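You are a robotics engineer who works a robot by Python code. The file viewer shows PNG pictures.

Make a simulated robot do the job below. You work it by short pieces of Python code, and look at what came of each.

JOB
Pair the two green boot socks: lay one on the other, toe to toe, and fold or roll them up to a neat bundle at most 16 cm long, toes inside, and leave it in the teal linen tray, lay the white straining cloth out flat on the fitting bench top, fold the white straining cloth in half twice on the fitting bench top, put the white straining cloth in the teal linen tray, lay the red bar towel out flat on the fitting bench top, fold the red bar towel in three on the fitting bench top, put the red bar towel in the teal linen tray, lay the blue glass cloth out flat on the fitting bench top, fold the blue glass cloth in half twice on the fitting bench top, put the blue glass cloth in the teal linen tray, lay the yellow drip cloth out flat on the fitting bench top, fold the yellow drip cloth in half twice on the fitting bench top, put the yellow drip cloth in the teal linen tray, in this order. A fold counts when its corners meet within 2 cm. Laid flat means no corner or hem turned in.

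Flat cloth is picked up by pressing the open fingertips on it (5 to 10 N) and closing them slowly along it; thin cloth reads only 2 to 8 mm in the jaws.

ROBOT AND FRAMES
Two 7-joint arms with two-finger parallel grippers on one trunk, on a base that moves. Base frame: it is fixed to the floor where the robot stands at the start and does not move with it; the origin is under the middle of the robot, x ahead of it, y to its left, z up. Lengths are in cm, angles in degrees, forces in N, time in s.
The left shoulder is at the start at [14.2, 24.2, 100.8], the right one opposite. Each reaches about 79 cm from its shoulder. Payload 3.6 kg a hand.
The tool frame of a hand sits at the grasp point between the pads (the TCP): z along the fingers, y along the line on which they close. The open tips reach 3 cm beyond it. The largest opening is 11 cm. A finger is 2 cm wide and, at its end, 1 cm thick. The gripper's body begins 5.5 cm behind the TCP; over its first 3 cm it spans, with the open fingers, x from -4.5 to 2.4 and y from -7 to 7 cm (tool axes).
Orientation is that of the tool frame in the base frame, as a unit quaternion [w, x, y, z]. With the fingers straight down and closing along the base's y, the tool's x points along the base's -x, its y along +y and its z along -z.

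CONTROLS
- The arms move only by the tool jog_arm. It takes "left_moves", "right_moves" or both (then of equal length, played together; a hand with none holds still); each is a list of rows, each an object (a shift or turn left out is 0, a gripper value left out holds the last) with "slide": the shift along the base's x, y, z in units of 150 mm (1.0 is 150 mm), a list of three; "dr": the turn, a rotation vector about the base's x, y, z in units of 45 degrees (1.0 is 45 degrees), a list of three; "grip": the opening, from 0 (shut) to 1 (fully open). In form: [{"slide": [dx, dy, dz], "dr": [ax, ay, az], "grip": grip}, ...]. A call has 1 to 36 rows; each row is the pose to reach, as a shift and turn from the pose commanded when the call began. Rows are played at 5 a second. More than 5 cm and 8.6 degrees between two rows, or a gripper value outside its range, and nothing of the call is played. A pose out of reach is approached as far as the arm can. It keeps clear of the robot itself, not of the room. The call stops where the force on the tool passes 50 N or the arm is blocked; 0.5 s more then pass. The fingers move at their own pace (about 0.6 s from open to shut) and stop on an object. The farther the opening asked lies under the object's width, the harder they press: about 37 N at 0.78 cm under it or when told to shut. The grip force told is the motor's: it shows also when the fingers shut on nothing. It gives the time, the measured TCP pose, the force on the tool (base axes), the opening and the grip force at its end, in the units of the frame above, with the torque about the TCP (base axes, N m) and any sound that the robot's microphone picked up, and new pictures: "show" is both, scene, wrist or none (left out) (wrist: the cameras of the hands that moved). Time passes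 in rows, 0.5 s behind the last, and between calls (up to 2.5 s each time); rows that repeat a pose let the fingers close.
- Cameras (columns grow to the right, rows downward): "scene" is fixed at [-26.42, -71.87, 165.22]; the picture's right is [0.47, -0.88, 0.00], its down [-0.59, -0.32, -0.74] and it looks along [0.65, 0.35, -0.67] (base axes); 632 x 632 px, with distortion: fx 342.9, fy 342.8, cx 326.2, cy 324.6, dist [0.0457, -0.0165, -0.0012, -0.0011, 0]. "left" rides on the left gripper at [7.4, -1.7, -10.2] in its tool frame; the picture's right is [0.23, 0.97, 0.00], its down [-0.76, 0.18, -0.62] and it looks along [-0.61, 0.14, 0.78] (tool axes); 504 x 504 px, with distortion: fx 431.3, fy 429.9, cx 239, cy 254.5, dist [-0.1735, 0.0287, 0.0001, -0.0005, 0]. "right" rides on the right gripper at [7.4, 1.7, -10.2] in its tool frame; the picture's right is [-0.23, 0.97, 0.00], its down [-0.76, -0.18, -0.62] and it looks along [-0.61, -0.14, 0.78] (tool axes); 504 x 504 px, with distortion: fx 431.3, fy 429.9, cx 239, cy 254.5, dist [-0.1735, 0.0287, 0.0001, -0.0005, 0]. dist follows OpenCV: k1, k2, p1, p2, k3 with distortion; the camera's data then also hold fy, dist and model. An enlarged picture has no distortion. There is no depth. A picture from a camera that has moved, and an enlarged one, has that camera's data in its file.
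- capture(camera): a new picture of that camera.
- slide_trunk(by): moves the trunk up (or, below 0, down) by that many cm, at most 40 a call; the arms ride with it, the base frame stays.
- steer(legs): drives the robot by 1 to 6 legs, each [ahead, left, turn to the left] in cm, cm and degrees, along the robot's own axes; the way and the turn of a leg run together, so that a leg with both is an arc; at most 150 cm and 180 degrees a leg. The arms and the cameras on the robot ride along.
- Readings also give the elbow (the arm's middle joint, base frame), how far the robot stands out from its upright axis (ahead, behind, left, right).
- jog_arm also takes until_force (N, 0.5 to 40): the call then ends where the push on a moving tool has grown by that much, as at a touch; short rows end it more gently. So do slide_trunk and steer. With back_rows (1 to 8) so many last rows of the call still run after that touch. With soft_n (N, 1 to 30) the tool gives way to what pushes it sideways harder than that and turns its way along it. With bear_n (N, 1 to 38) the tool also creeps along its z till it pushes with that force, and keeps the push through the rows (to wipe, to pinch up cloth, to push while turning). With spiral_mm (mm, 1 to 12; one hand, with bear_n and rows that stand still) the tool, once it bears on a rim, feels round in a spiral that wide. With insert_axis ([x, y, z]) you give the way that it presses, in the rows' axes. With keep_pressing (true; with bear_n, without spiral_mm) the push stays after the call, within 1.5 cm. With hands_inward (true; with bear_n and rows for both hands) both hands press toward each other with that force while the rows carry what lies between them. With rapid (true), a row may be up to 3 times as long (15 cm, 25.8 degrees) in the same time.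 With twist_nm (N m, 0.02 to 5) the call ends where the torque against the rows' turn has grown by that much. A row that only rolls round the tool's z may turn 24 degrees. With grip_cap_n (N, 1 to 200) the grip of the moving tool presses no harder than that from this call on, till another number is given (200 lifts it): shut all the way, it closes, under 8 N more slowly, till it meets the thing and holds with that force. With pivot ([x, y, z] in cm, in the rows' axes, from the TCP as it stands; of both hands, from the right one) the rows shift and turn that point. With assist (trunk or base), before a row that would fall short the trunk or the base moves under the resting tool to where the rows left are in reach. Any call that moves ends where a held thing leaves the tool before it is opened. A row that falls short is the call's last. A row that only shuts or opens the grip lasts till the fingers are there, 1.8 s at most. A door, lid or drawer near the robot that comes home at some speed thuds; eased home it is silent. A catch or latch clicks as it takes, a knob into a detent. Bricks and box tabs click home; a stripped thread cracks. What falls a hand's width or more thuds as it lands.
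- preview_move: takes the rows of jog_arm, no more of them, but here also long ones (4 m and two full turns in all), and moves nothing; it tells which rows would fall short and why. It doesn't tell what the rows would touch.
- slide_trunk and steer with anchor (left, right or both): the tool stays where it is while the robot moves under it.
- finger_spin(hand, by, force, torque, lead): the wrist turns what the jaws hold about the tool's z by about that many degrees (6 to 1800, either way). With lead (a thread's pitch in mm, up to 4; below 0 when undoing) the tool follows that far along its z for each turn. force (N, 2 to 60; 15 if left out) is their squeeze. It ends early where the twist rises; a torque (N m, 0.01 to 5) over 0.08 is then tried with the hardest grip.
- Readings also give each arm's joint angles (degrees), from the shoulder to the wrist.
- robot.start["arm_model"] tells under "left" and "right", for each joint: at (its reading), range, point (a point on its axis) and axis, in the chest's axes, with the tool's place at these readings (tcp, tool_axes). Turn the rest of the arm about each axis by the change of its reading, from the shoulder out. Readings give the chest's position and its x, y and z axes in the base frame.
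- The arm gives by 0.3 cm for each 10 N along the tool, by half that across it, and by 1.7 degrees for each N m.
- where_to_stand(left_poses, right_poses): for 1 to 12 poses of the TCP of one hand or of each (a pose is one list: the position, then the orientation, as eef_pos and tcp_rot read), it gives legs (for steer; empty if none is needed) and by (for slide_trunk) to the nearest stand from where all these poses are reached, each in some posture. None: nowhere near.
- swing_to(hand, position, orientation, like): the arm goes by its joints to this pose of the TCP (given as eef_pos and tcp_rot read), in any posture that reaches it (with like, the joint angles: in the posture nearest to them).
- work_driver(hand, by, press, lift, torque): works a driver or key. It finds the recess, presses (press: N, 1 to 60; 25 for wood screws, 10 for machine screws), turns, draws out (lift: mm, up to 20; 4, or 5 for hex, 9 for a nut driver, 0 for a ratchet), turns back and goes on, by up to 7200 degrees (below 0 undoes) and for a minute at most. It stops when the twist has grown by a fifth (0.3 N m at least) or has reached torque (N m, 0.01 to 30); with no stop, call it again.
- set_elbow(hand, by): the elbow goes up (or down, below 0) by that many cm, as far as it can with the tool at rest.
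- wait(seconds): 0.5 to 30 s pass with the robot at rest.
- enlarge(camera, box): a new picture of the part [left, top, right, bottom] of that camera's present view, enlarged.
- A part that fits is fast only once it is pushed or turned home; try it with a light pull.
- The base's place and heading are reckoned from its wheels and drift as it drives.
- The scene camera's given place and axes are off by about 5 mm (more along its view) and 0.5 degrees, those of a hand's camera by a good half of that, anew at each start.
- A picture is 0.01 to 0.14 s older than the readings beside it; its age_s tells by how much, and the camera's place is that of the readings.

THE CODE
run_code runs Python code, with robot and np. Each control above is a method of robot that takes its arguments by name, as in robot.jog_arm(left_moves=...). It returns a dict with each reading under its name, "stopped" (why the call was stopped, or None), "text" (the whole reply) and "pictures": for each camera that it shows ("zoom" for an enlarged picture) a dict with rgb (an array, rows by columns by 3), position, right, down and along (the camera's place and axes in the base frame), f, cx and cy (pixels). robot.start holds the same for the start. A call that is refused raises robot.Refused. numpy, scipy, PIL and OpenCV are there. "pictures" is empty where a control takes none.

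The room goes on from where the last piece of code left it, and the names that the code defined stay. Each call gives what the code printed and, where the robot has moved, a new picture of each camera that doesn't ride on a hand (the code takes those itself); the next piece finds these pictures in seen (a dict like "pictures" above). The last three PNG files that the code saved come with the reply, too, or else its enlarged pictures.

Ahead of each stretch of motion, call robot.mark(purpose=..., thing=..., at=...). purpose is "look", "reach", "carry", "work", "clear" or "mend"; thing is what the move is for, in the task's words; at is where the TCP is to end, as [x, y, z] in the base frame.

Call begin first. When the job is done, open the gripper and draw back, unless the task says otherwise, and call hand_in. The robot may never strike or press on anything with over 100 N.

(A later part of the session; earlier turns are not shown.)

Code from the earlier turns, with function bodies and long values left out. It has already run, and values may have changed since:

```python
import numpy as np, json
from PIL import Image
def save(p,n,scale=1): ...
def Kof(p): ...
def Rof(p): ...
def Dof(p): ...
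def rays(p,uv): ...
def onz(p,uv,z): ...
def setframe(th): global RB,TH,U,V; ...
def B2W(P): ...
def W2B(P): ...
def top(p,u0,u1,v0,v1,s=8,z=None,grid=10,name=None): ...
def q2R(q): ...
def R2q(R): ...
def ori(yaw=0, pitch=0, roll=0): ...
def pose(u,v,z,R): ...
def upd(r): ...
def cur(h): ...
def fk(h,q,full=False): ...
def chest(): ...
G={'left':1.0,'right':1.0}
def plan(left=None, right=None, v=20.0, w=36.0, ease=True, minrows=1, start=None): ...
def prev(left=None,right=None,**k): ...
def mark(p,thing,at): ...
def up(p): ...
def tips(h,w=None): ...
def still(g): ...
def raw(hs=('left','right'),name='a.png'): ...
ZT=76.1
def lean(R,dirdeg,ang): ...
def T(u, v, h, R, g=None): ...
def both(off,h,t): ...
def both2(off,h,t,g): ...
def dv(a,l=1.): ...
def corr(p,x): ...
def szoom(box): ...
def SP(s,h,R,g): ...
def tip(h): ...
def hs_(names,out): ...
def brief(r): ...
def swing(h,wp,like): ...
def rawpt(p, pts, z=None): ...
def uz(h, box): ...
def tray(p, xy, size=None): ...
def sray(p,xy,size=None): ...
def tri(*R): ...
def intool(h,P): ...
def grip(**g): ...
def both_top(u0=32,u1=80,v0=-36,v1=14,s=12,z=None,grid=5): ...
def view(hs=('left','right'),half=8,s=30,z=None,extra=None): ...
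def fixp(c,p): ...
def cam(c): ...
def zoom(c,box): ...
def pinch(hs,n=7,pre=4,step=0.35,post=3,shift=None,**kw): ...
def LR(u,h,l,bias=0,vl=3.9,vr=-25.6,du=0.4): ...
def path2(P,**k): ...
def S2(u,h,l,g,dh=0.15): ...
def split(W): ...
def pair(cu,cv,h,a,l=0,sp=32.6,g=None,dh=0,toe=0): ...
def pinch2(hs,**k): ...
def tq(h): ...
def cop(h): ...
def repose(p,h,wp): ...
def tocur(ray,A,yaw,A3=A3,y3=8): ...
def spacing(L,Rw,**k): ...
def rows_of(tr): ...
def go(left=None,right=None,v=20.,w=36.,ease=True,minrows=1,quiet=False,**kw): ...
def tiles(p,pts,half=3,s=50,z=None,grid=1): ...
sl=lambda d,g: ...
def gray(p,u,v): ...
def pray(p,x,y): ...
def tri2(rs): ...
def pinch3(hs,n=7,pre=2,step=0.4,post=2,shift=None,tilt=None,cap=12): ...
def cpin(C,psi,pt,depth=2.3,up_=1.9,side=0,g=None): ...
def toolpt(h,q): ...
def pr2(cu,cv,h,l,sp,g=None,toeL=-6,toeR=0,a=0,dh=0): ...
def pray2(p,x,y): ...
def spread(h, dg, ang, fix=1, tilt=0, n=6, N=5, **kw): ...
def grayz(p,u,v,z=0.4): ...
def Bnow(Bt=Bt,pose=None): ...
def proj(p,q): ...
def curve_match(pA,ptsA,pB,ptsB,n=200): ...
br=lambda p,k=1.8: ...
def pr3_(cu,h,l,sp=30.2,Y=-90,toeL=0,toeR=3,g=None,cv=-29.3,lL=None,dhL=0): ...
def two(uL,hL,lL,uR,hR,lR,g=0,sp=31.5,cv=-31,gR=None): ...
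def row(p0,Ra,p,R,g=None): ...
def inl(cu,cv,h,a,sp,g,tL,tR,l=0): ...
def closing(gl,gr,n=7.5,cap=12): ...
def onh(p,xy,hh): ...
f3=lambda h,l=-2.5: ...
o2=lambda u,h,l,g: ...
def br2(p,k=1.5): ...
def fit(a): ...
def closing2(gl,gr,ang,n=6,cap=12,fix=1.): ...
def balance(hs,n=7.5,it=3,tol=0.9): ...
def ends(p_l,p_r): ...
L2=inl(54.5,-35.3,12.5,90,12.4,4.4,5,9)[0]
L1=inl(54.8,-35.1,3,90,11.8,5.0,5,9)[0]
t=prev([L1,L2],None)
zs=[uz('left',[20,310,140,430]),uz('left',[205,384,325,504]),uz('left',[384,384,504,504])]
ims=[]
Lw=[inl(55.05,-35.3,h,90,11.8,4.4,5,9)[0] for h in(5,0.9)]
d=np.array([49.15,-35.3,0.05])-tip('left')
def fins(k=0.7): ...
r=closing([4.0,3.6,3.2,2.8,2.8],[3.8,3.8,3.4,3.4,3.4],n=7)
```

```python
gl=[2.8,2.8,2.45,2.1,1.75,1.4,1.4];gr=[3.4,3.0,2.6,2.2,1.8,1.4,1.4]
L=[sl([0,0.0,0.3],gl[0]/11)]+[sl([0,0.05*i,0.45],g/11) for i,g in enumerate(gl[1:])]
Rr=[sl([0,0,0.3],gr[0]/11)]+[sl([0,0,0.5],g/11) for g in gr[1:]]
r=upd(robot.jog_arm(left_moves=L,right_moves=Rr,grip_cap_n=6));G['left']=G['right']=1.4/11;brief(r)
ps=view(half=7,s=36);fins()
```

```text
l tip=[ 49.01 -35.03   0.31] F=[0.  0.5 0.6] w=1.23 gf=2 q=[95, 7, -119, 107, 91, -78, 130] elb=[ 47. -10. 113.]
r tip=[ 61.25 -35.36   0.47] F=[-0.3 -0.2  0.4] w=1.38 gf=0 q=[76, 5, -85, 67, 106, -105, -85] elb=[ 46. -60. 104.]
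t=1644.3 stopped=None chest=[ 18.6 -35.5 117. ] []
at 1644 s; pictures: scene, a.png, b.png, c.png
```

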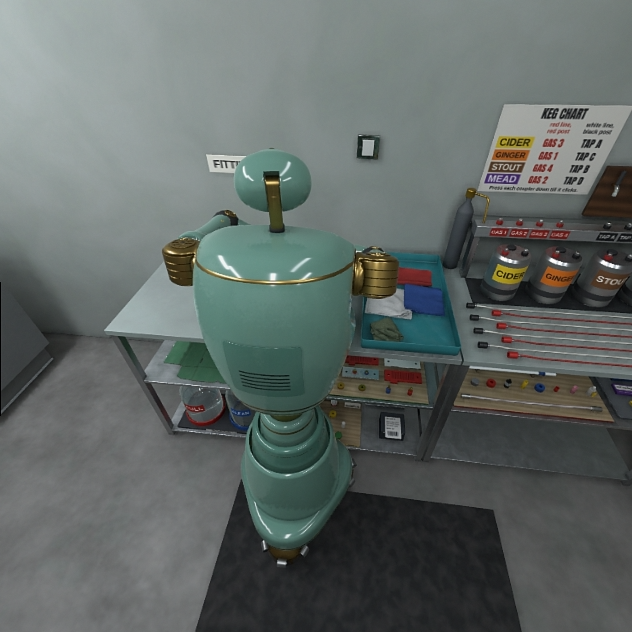

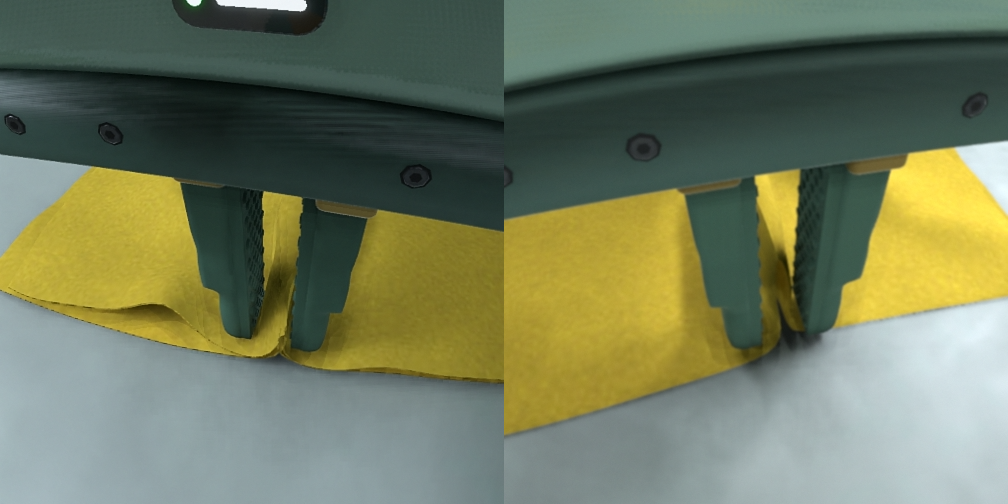

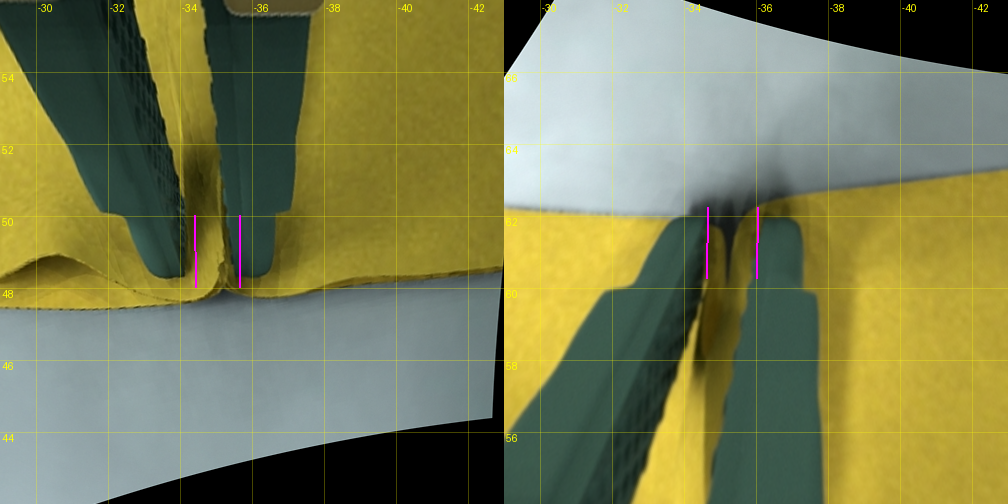

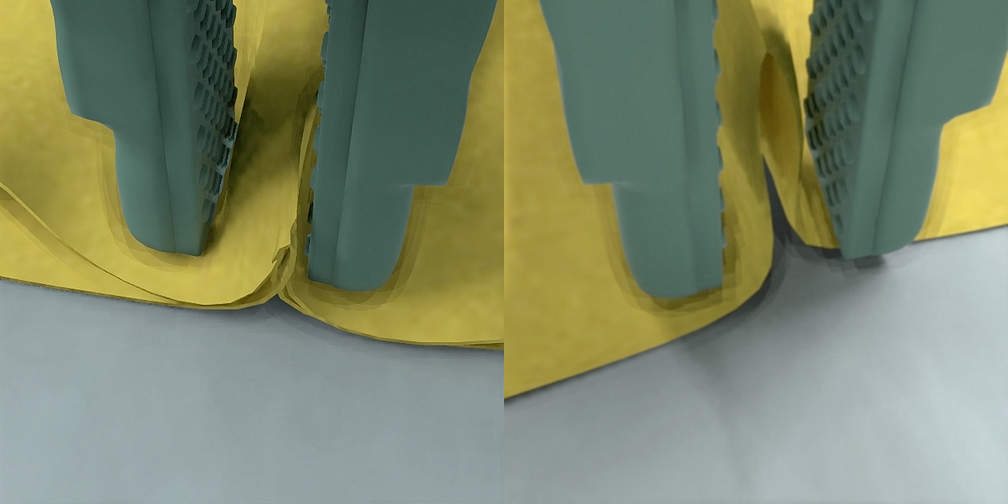

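```python
L=[sl([0,0,-0.2],1.25/11),sl([0,0,-0.3],1.25/11),sl([0,0,-0.3],1.25/11),sl([0,0,-0.3],0.88/11),sl([0,0,-0.3],0.88/11),sl([0,0,-0.3],0.52/11),sl([0,0,-0.3],0.52/11),sl([0,0,-0.3],0.52/11)]
Rr=[sl([0,0,-0.3],1.4/11),sl([0,0,-0.45],1.4/11),sl([0,0,-0.45],1.4/11),sl([0,0,-0.45],0.95/11),sl([0,0,-0.45],0.95/11),sl([0,0,-0.45],0.52/11),sl([0,0,-0.45],0.52/11),sl([0,0,-0.45],0.52/11)]
r=upd(robot.jog_arm(left_moves=L,right_moves=Rr,grip_cap_n=12));G['left']=G['right']=0.52/11;brief(r)
ps=view(half=7,s=36);fins()
```

```text
l tip=[ 49.14 -34.98   0.34] F=[-0.4 -0.1  1.3] w=0.51 gf=3 q=[94, 8, -118, 107, 90, -78, 129] elb=[ 48. -10. 112.]
r tip=[ 61.18 -35.34   0.14] F=[-0.3  1.2  1.5] w=0.50 gf=2 q=[75, 5, -85, 66, 106, -104, -85] elb=[ 46. -59. 104.]
t=1646.6 stopped=stopped in row 7 (left hand): the held thing left the tool; the commanded pose is now the measured one chest=[ 18.5 -35.5 117. ] ['left_mean force: [0.11, -0.05, 4.62]', 'right_mean force: [-0.6, -0.5, 7.25]', 'stopped in row 7 (left hand): the held thing left the tool; the commanded pose is now the measured one']
at 1647 s; pictures: scene, a.png, b.png, c.png
```

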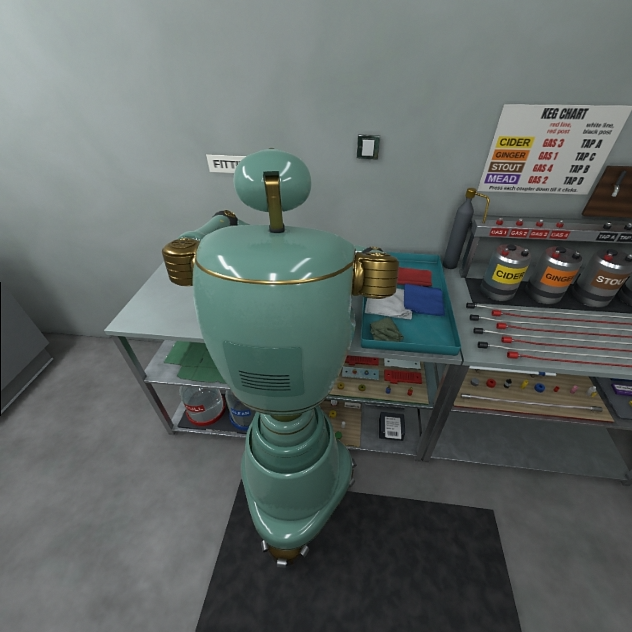

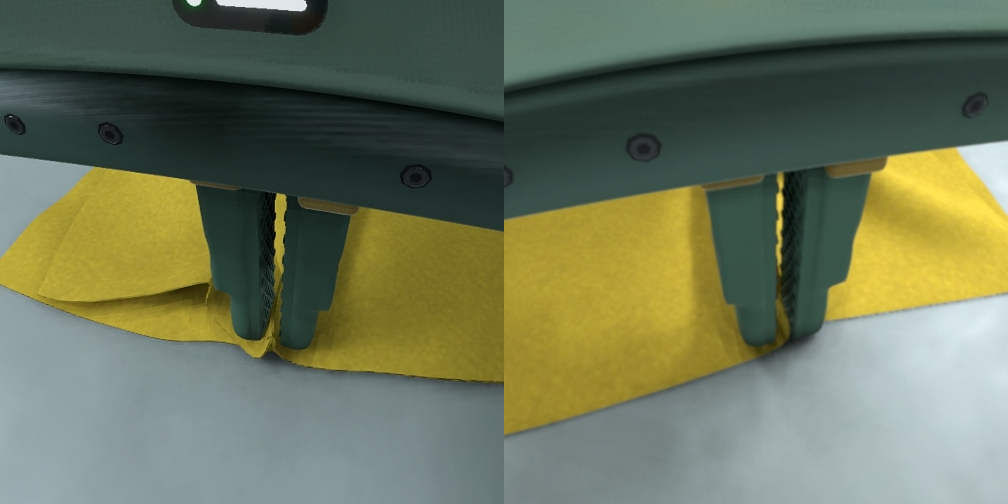

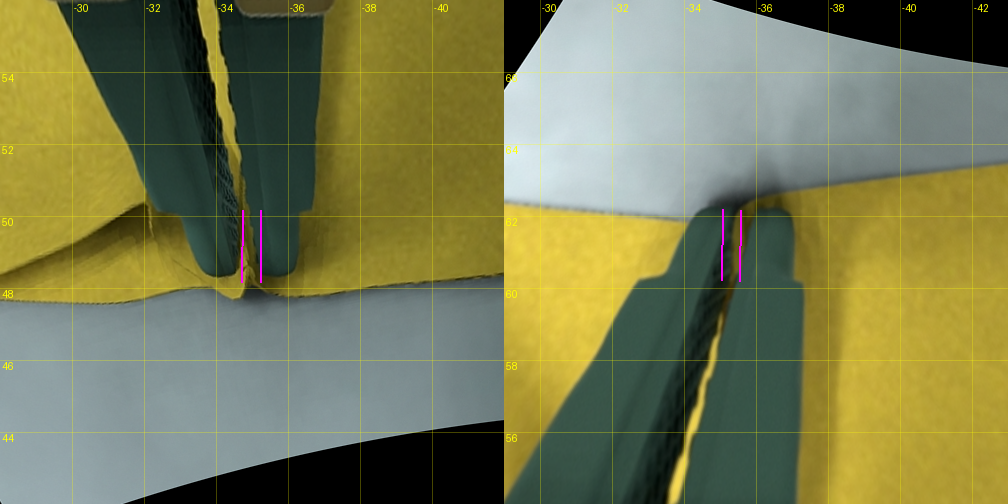

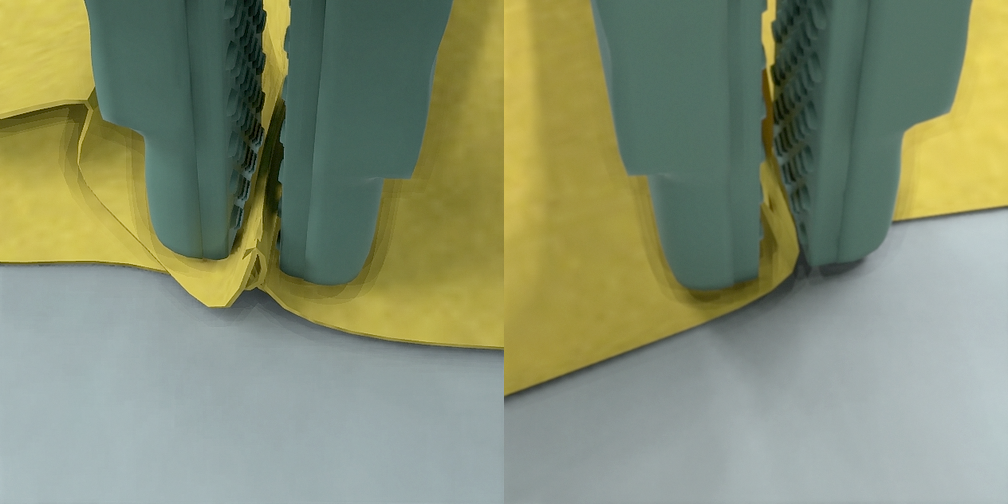

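```python
rows=[sl([0,0,z],0.52/11) for z in(0.4,0.8,1.2,1.6,2.0)]
r=upd(robot.jog_arm(left_moves=rows,right_moves=rows));brief(r)
ps=view(half=7,s=36);fins()
```

```text
l tip=[ 49.18 -34.97   2.16] F=[0.4 0.1 0.4] w=0.50 gf=2 q=[97, 8, -118, 110, 93, -78, 129] elb=[ 48.  -9. 114.]
r tip=[ 61.09 -35.28   2.12] F=[ 0.2 -0.5  1.1] w=0.50 gf=3 q=[77, 6, -84, 70, 108, -107, -82] elb=[ 46. -60. 105.]
t=1648.2 stopped=None chest=[ 18.6 -35.5 117. ] []
at 1648 s; pictures: scene, a.png, b.png, c.png
```

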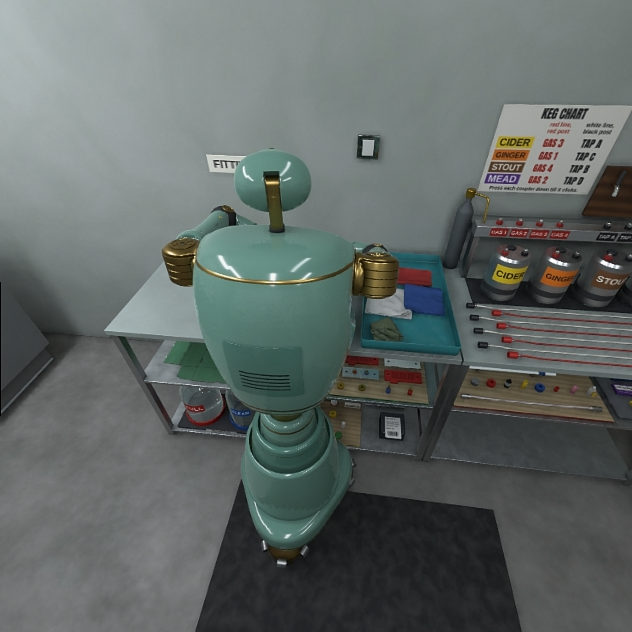

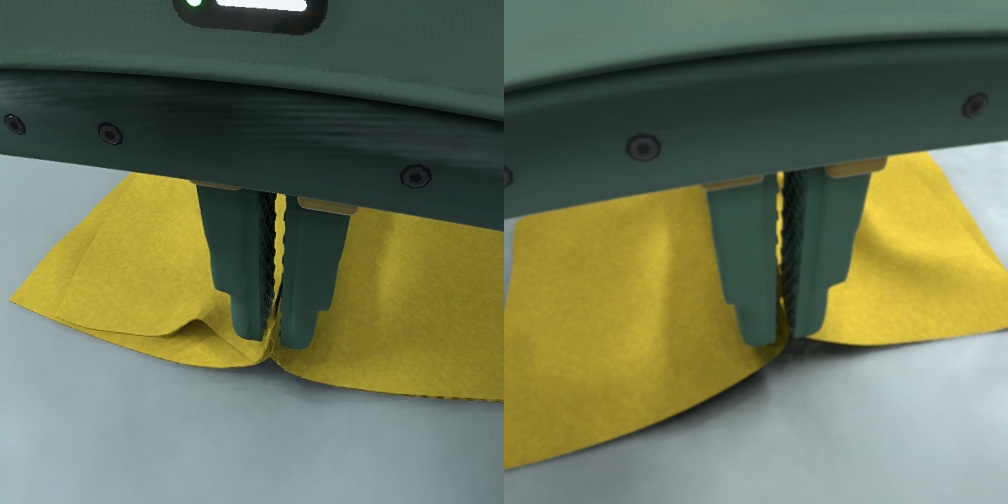

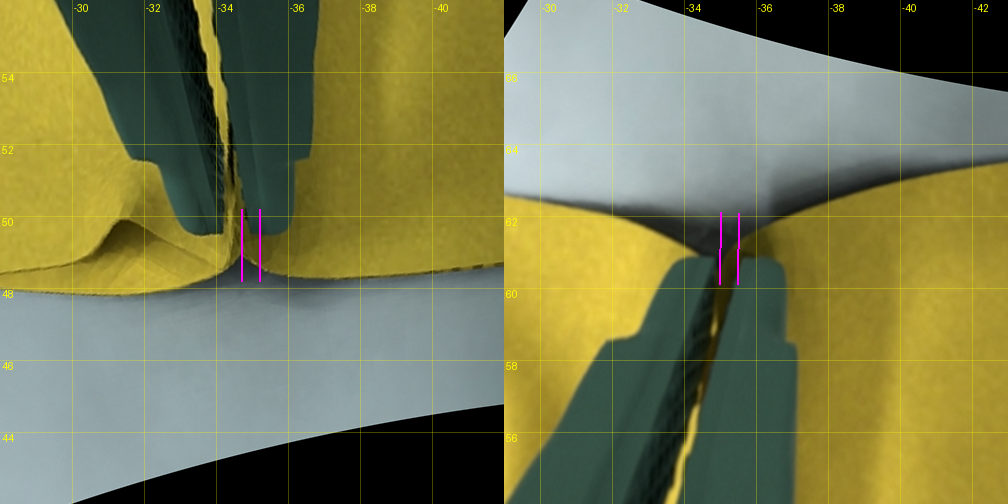

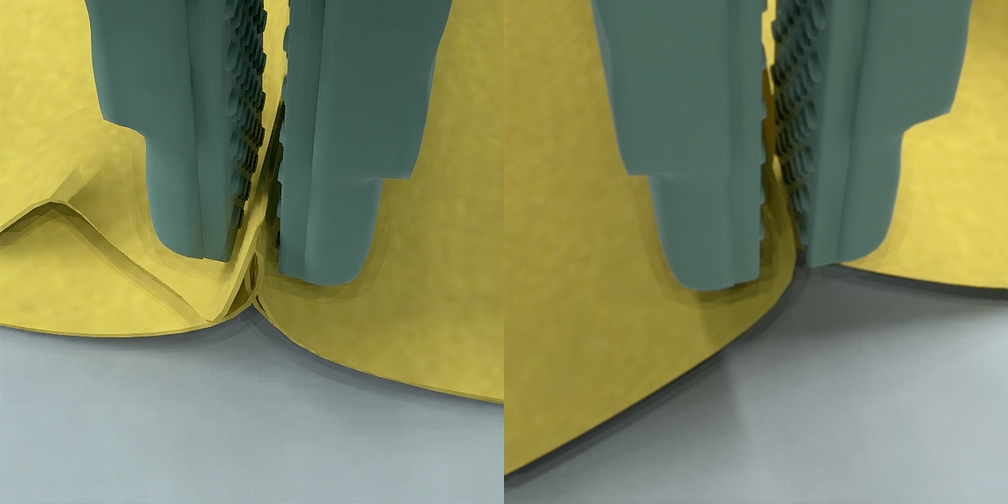

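```python
mark('work','yellow drip cloth',[50.5,-34.5,ZT+17])
W=[inl(55.2,-35.1,5,88.5,11.85,None,5,9),inl(55.5,-35.1,9,87,11.85,None,5,9),inl(56.6,-35.1,14.5,76,11.85,None,5,9)]
L,Rw=split(W);t=prev(L,Rw);print('every' in t)
r=go(L,Rw,v=9)
ps=view(half=9,s=28)
```

```text
5 rows: every row is in reach
True
l tip=[ 50.88 -33.53  14.68] F=[ 0.1 -0.1 -0.6] w=0.49 gf=2 q=[112, 15, -108, 117, 112, -85, 112] elb=[ 47.  -6. 122.]
r tip=[ 62.43 -36.75  14.42] F=[-0.2  0.1 -0.6] w=0.50 gf=2 q=[91, 12, -83, 78, 127, -116, -61] elb=[ 48. -63. 112.]
t=1650.8 stopped=None chest=[ 18.5 -35.5 117. ] []
at 1651 s; pictures: scene, t.png, a.png, b.png
```

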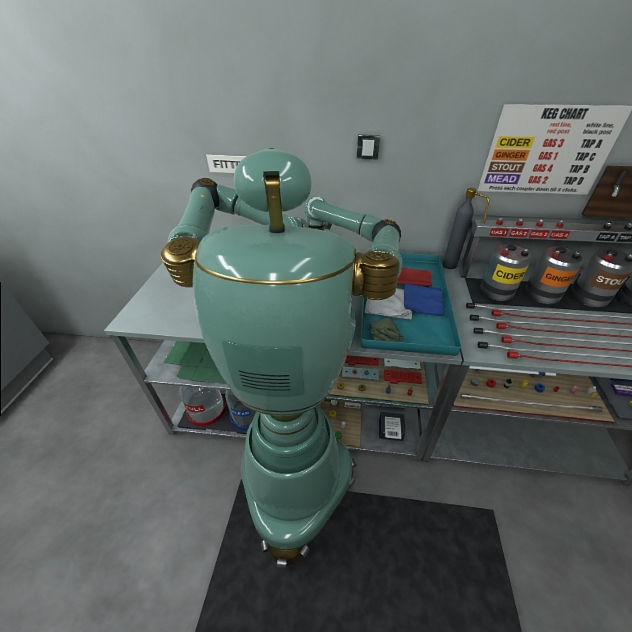

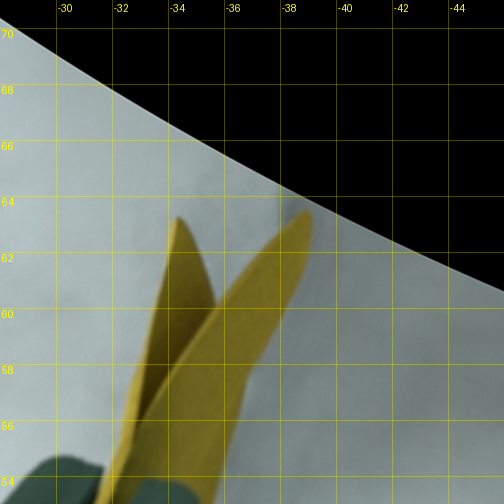

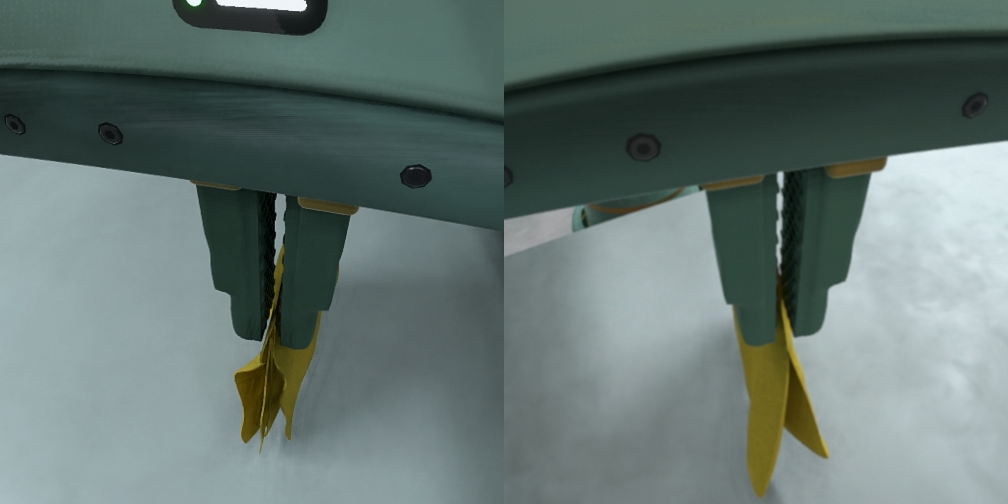

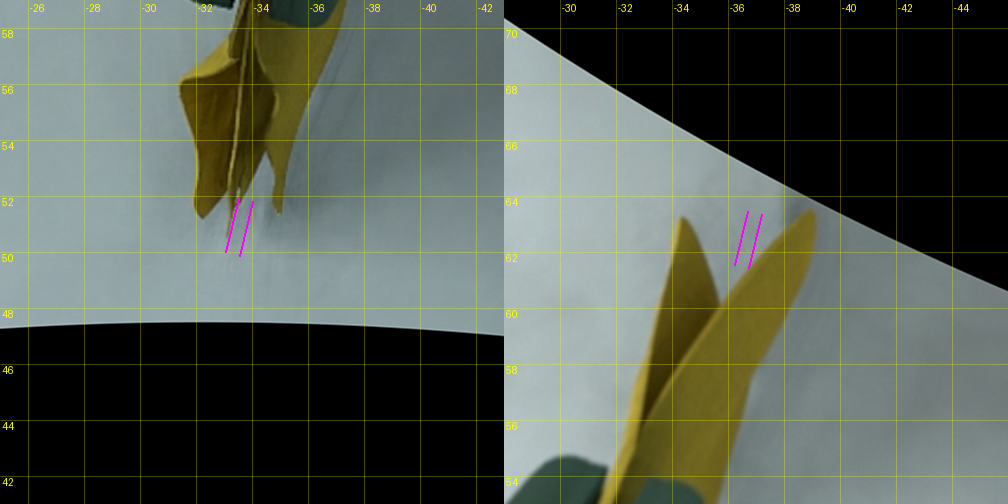

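```python
z2=uz('left',[195,310,355,470]);z=uz('right',[190,330,364,504])
A=np.clip((np.hstack([up(z2),up(z)])/255)**0.7*1.15*255,0,255).astype(np.uint8)
Image.fromarray(A).save('a.png')
z3=uz('left',[232,305,312,385])
Image.fromarray(np.clip((up(z3)/255)**0.6*1.2*255,0,255).astype(np.uint8)).resize((756,756),Image.LANCZOS).save('c.png')
```

```text
at 1652 s; pictures: a.png, c.png
```

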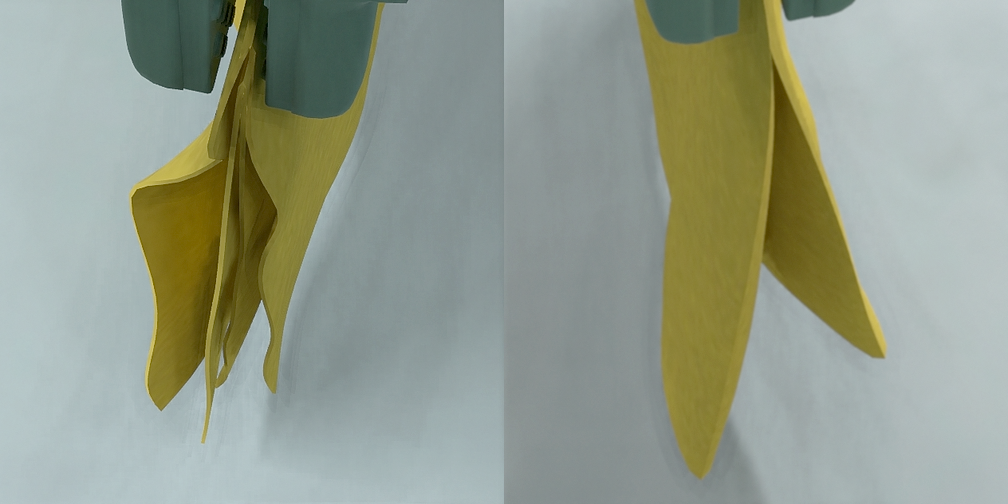

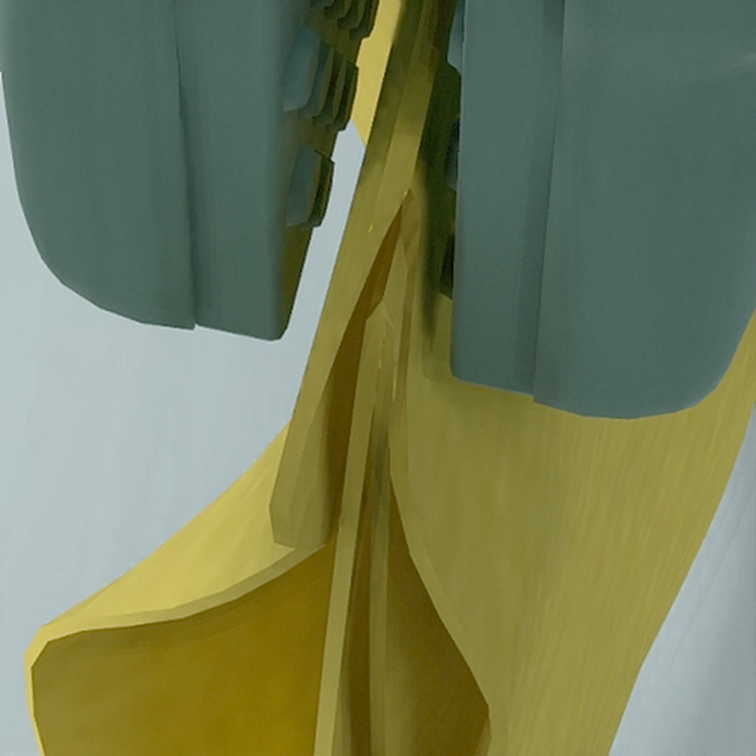

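```python
W=[inl(56,-35.2,16.3,40,11.75,None,6,8,-2),inl(50,-35.3,16.3,0,11.75,None,7,7,-10),inl(43,-35.3,15.6,0,11.75,None,7,7,-20)]
L,Rw=split(W);t=prev(L,Rw);print('every' in t)
mark('work','yellow drip cloth',[43,-29.4,ZT+18.4])
r=go(L,Rw,v=10,w=26)
ps=view(half=9,s=28)
```

```text
14 rows: every row is in reach
True
l tip=[ 42.9  -29.59  15.38] F=[-0.3 -1.   0.4] w=0.49 gf=2 q=[98, 30, -95, 122, 132, -93, 28] elb=[ 45.   2. 115.]
r tip=[ 43.03 -40.91  15.59] F=[ 0.9 -0.1 -0.6] w=0.49 gf=2 q=[101, 30, -98, 122, 132, -90, 28] elb=[ 46. -72. 117.]
t=1656.7 stopped=None chest=[ 18.5 -35.5 117. ] []
at 1657 s; pictures: scene, t.png, a.png, b.png
```

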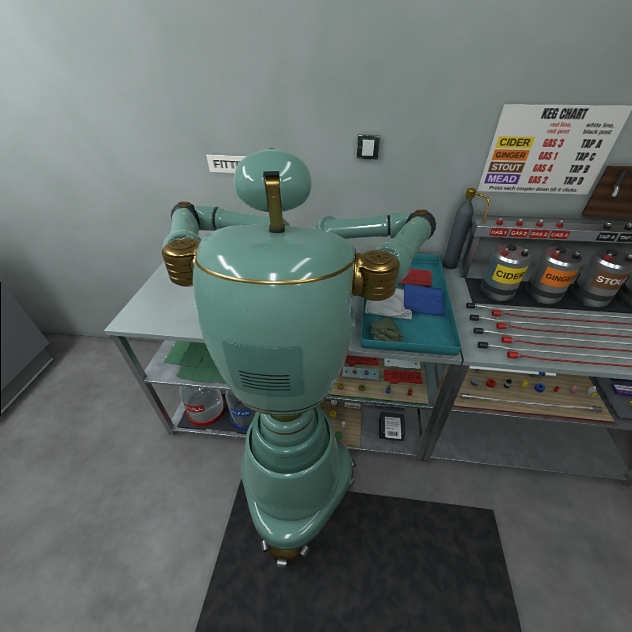

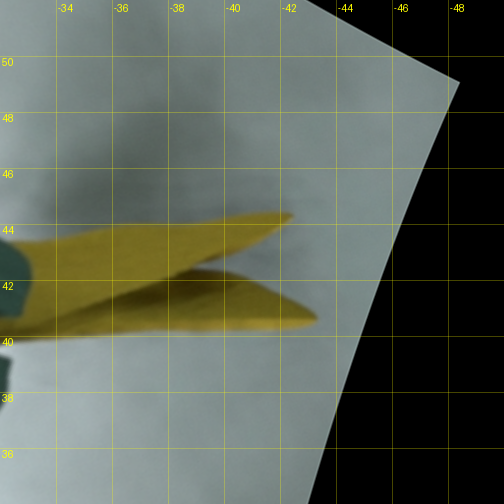

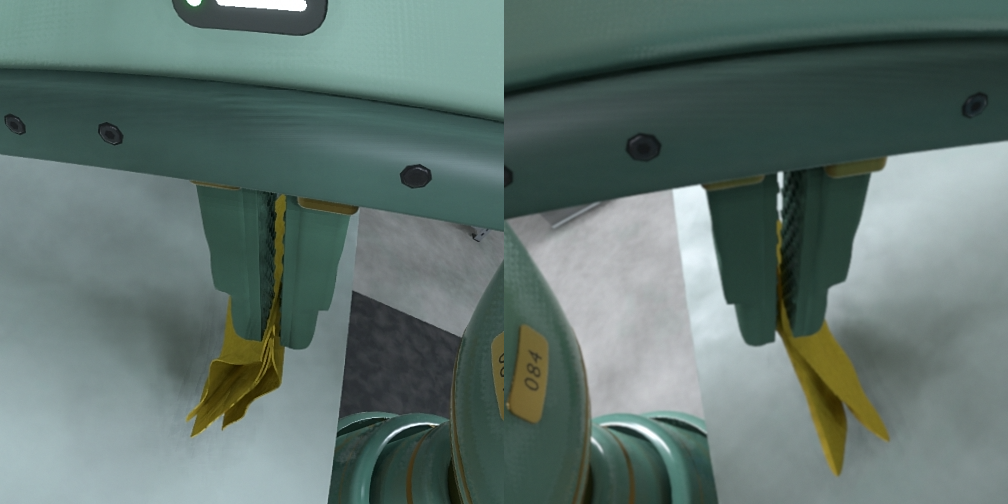

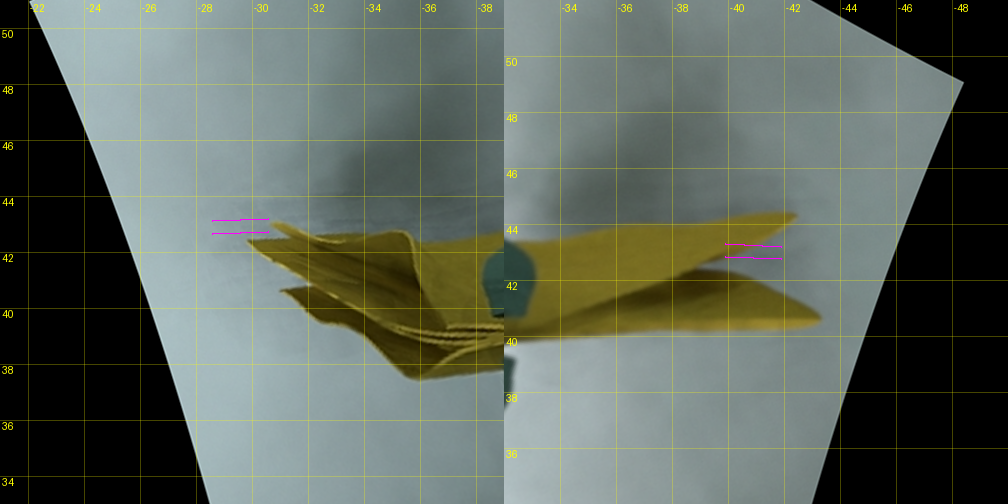

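```python
P=[(39,15.5,-25),(41.5,13.9,-25),(46.5,11.2,-25),(51.5,7.4,-25),(58.5,1.2,-24)]
W=[inl(u,-35.25,h,0,11.75,None,7,7,l) for u,h,l in P]
L,Rw=split(W);t=prev(L,Rw);print('every' in t)
mark('work','yellow drip cloth',[57.3,-29.4,ZT+4])
r=go(L,Rw,v=11)
ps=both_top(40,66,-48,-22,s=22,grid=2)
z=uz('right',[200,240,464,504]);z2=uz('left',[220,220,504,504])
Image.fromarray(np.clip((np.hstack([up(z2),up(z)])/255)**0.8*1.1*255,0,255).astype(np.uint8)).save('c.png')
```

```text
9 rows: every row is in reach
True
l tip=[ 58.52 -29.26   1.31] F=[-0.7 -0.4  0. ] w=0.48 gf=2 q=[81, 15, -94, 67, 130, -100, -8] elb=[ 46.  -6. 107.]
r tip=[ 58.37 -41.21   1.27] F=[ 0.3  0.8 -0.7] w=0.49 gf=2 q=[83, 16, -97, 69, 132, -98, -8] elb=[ 46. -65. 108.]
t=1661.2 stopped=None chest=[ 18.6 -35.5 117. ] []
at 1661 s; pictures: scene, a.png, b.png, c.png
```

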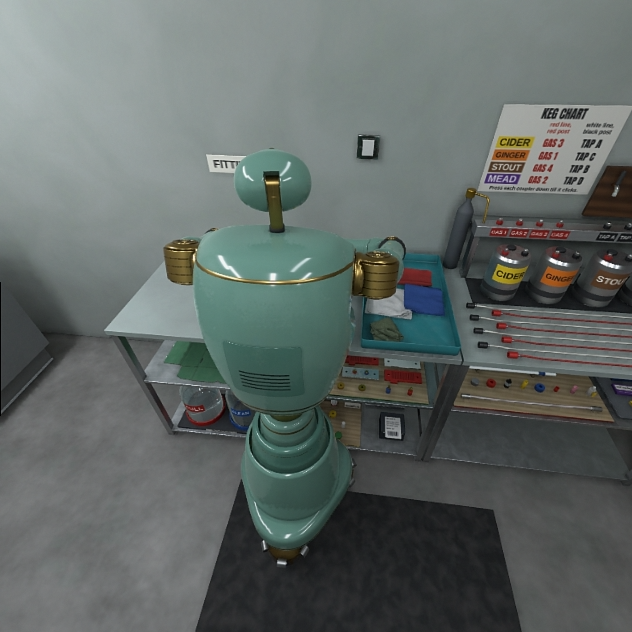

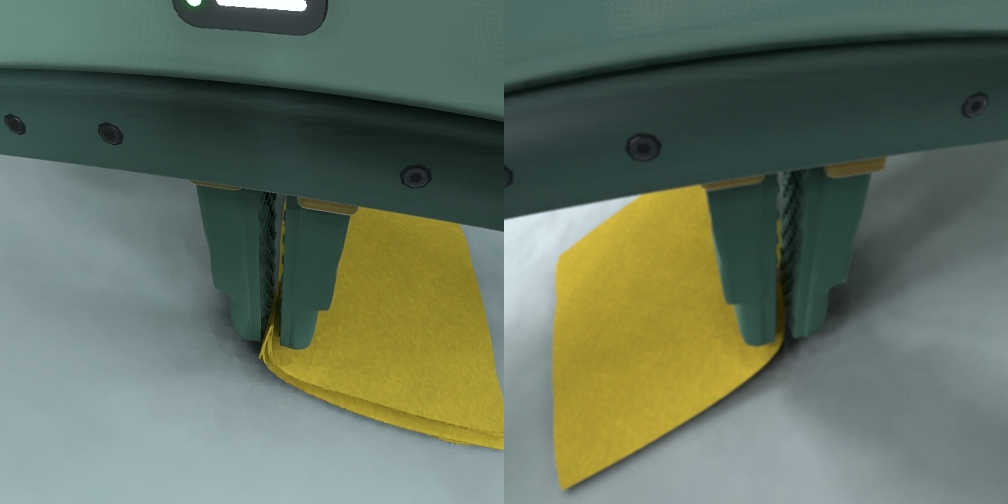

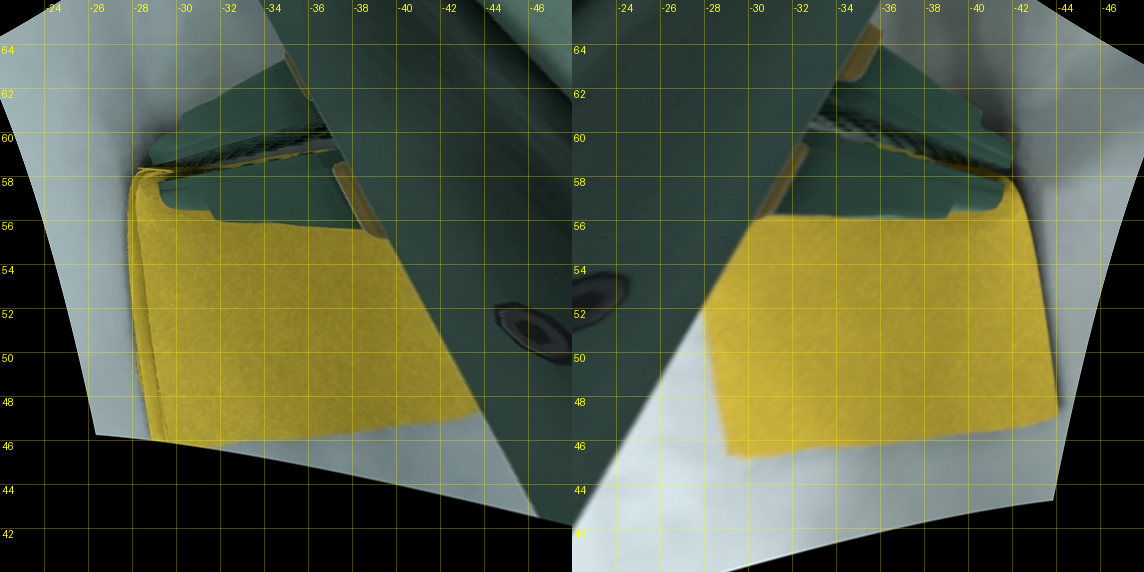

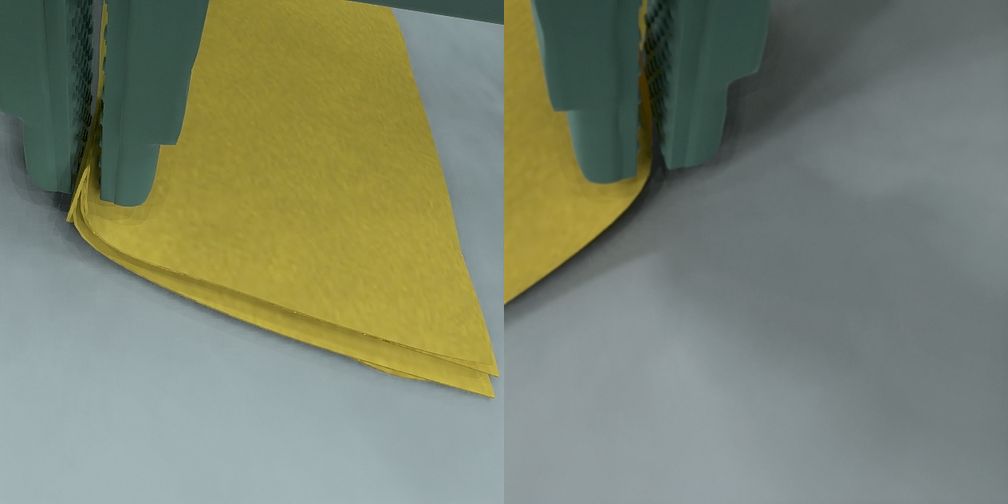

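```python
def zz(h,boxes,name,k=0.7,gain=1.15):
    zs=[uz(h,b) for b in boxes]
    Image.fromarray(np.clip((np.hstack([up(z) for z in zs])/255)**k*gain*255,0,255).astype(np.uint8)).save(name);return zs
zs=zz('left',[[230,295,320,385],[300,345,400,445],[400,380,504,484]],'a.png')
zs2=zz('right',[[20,220,120,320],[20,404,120,504]],'b.png')
```

```text
at 1661 s; pictures: a.png, b.png
```

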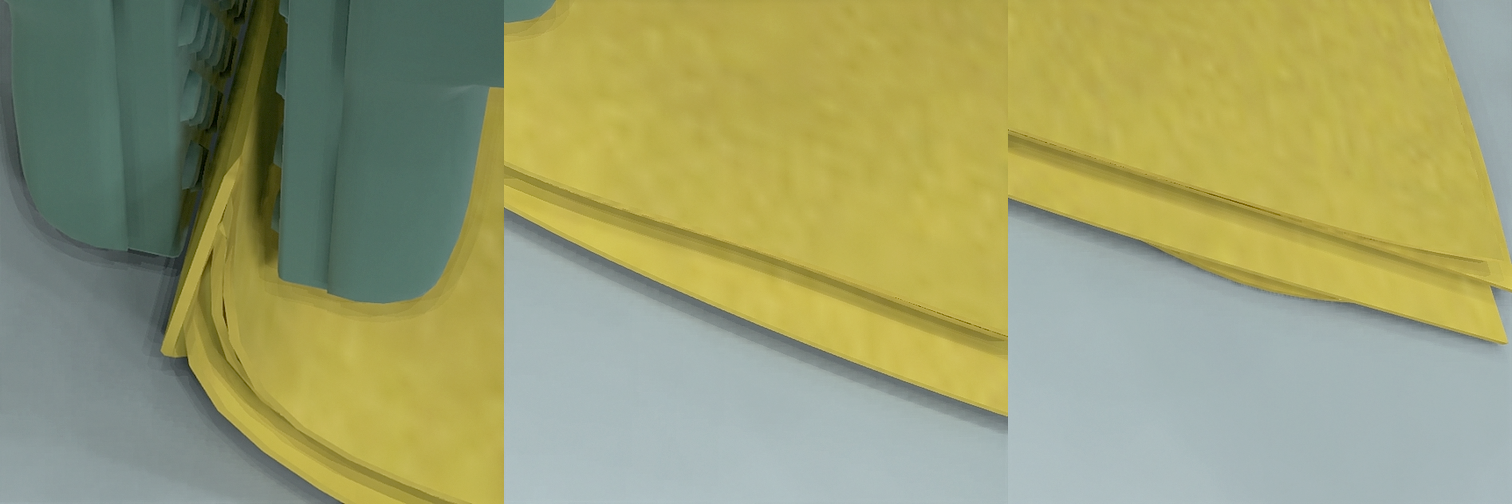

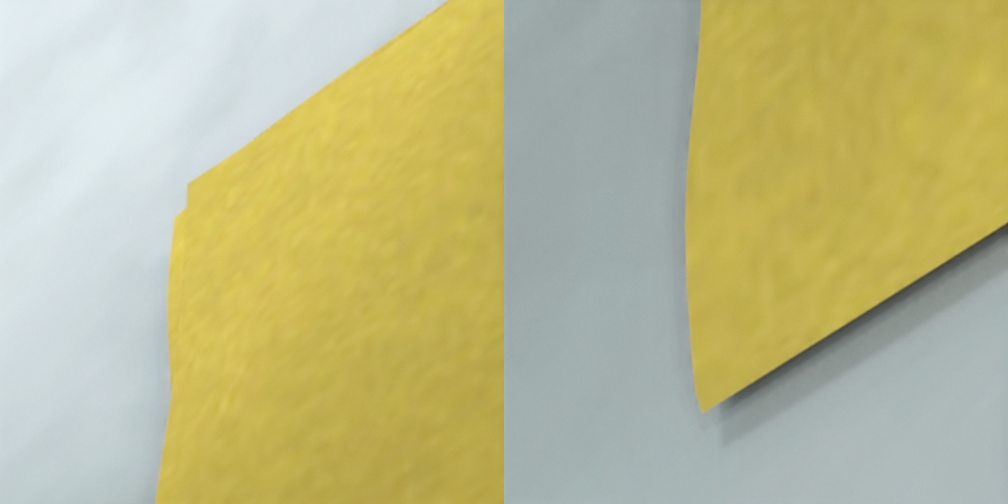

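```python
W=[inl(59.7,-35.25,1.3,0,11.85,3.4,7,7,-15),inl(61.9,-35.25,1.6,0,11.85,4,7,7,-7),inl(62.3,-35.25,5,0,12,4.6,7,7,-3),inl(57,-35.25,11,0,14,7,6,7,0)]
L,Rw=split(W);t=prev(L,Rw);print('every' in t)
mark('clear','yellow drip cloth',[57,-28.3,ZT+14])
r=go(L,Rw,v=9)
ps=both_top(40,66,-48,-22,s=22,grid=2)
```

```text
7 rows: every row is in reach
True
l tip=[ 56.99 -28.56  10.89] F=[-0.6  0.4  0.1] w=7.01 gf=0 q=[94, 28, -96, 107, 110, -92, 17] elb=[ 45.   2. 113.]
r tip=[ 57.08 -42.5   10.99] F=[ 0.1  0.3 -0.7] w=6.98 gf=0 q=[97, 30, -100, 109, 110, -87, 15] elb=[ 46. -73. 115.]
t=1664.2 stopped=None chest=[ 18.6 -35.5 117. ] []
at 1664 s; pictures: scene, t2.png, a.png, b.png
```

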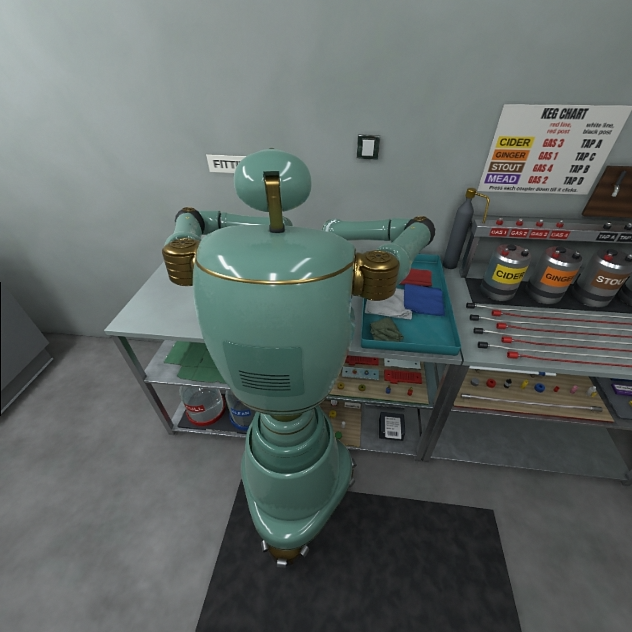

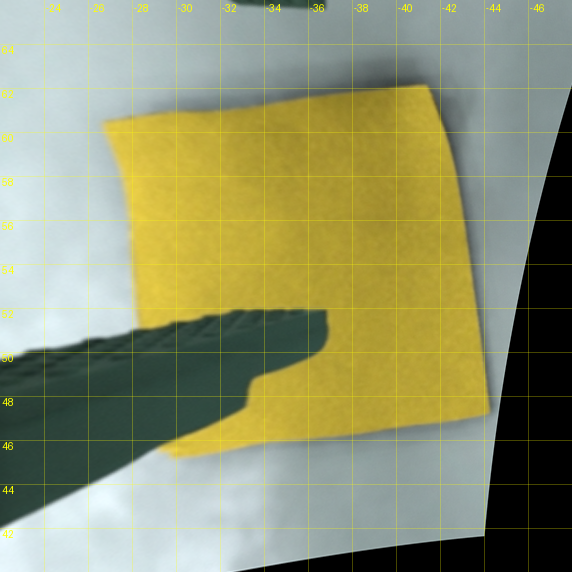

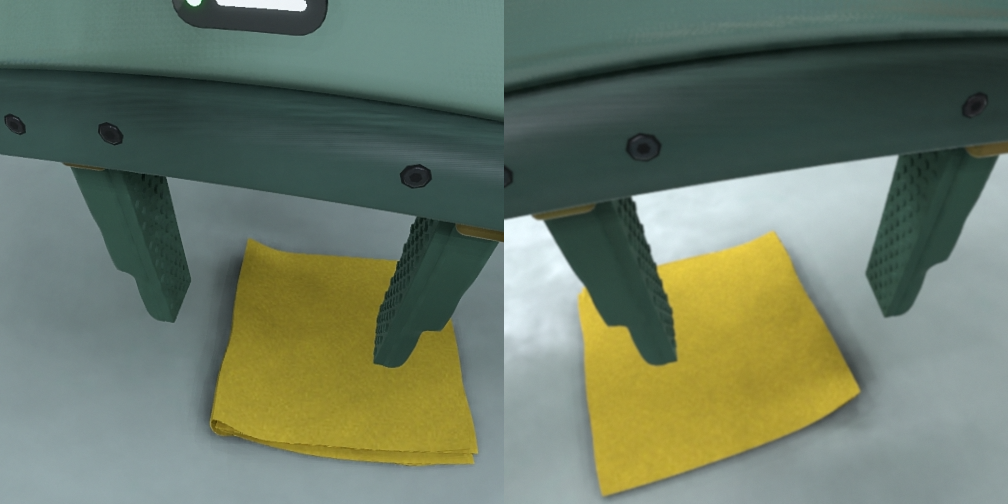

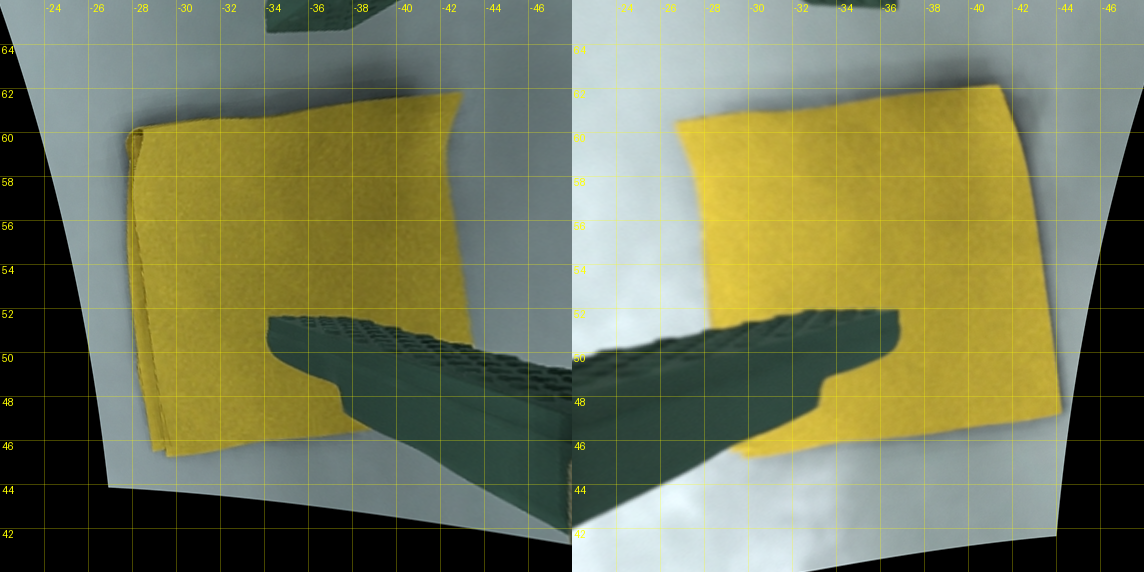

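```python
zs=zz('left',[[195,385,279,469],[300,410,384,494],[400,415,484,499]],'a.png',k=0.65)
zs2=zz('right',[[65,420,149,504],[290,350,374,434]],'b.png',k=0.65)
print(ps['left']['position'],W2B(ps['left']['position']),W2B(ps['right']['position']))
```

```text
[59.04  2.54 99.36] [ 55.69 -19.76  99.36] [ 54.88 -51.54  99.22]
at 1664 s; pictures: a.png, b.png
```

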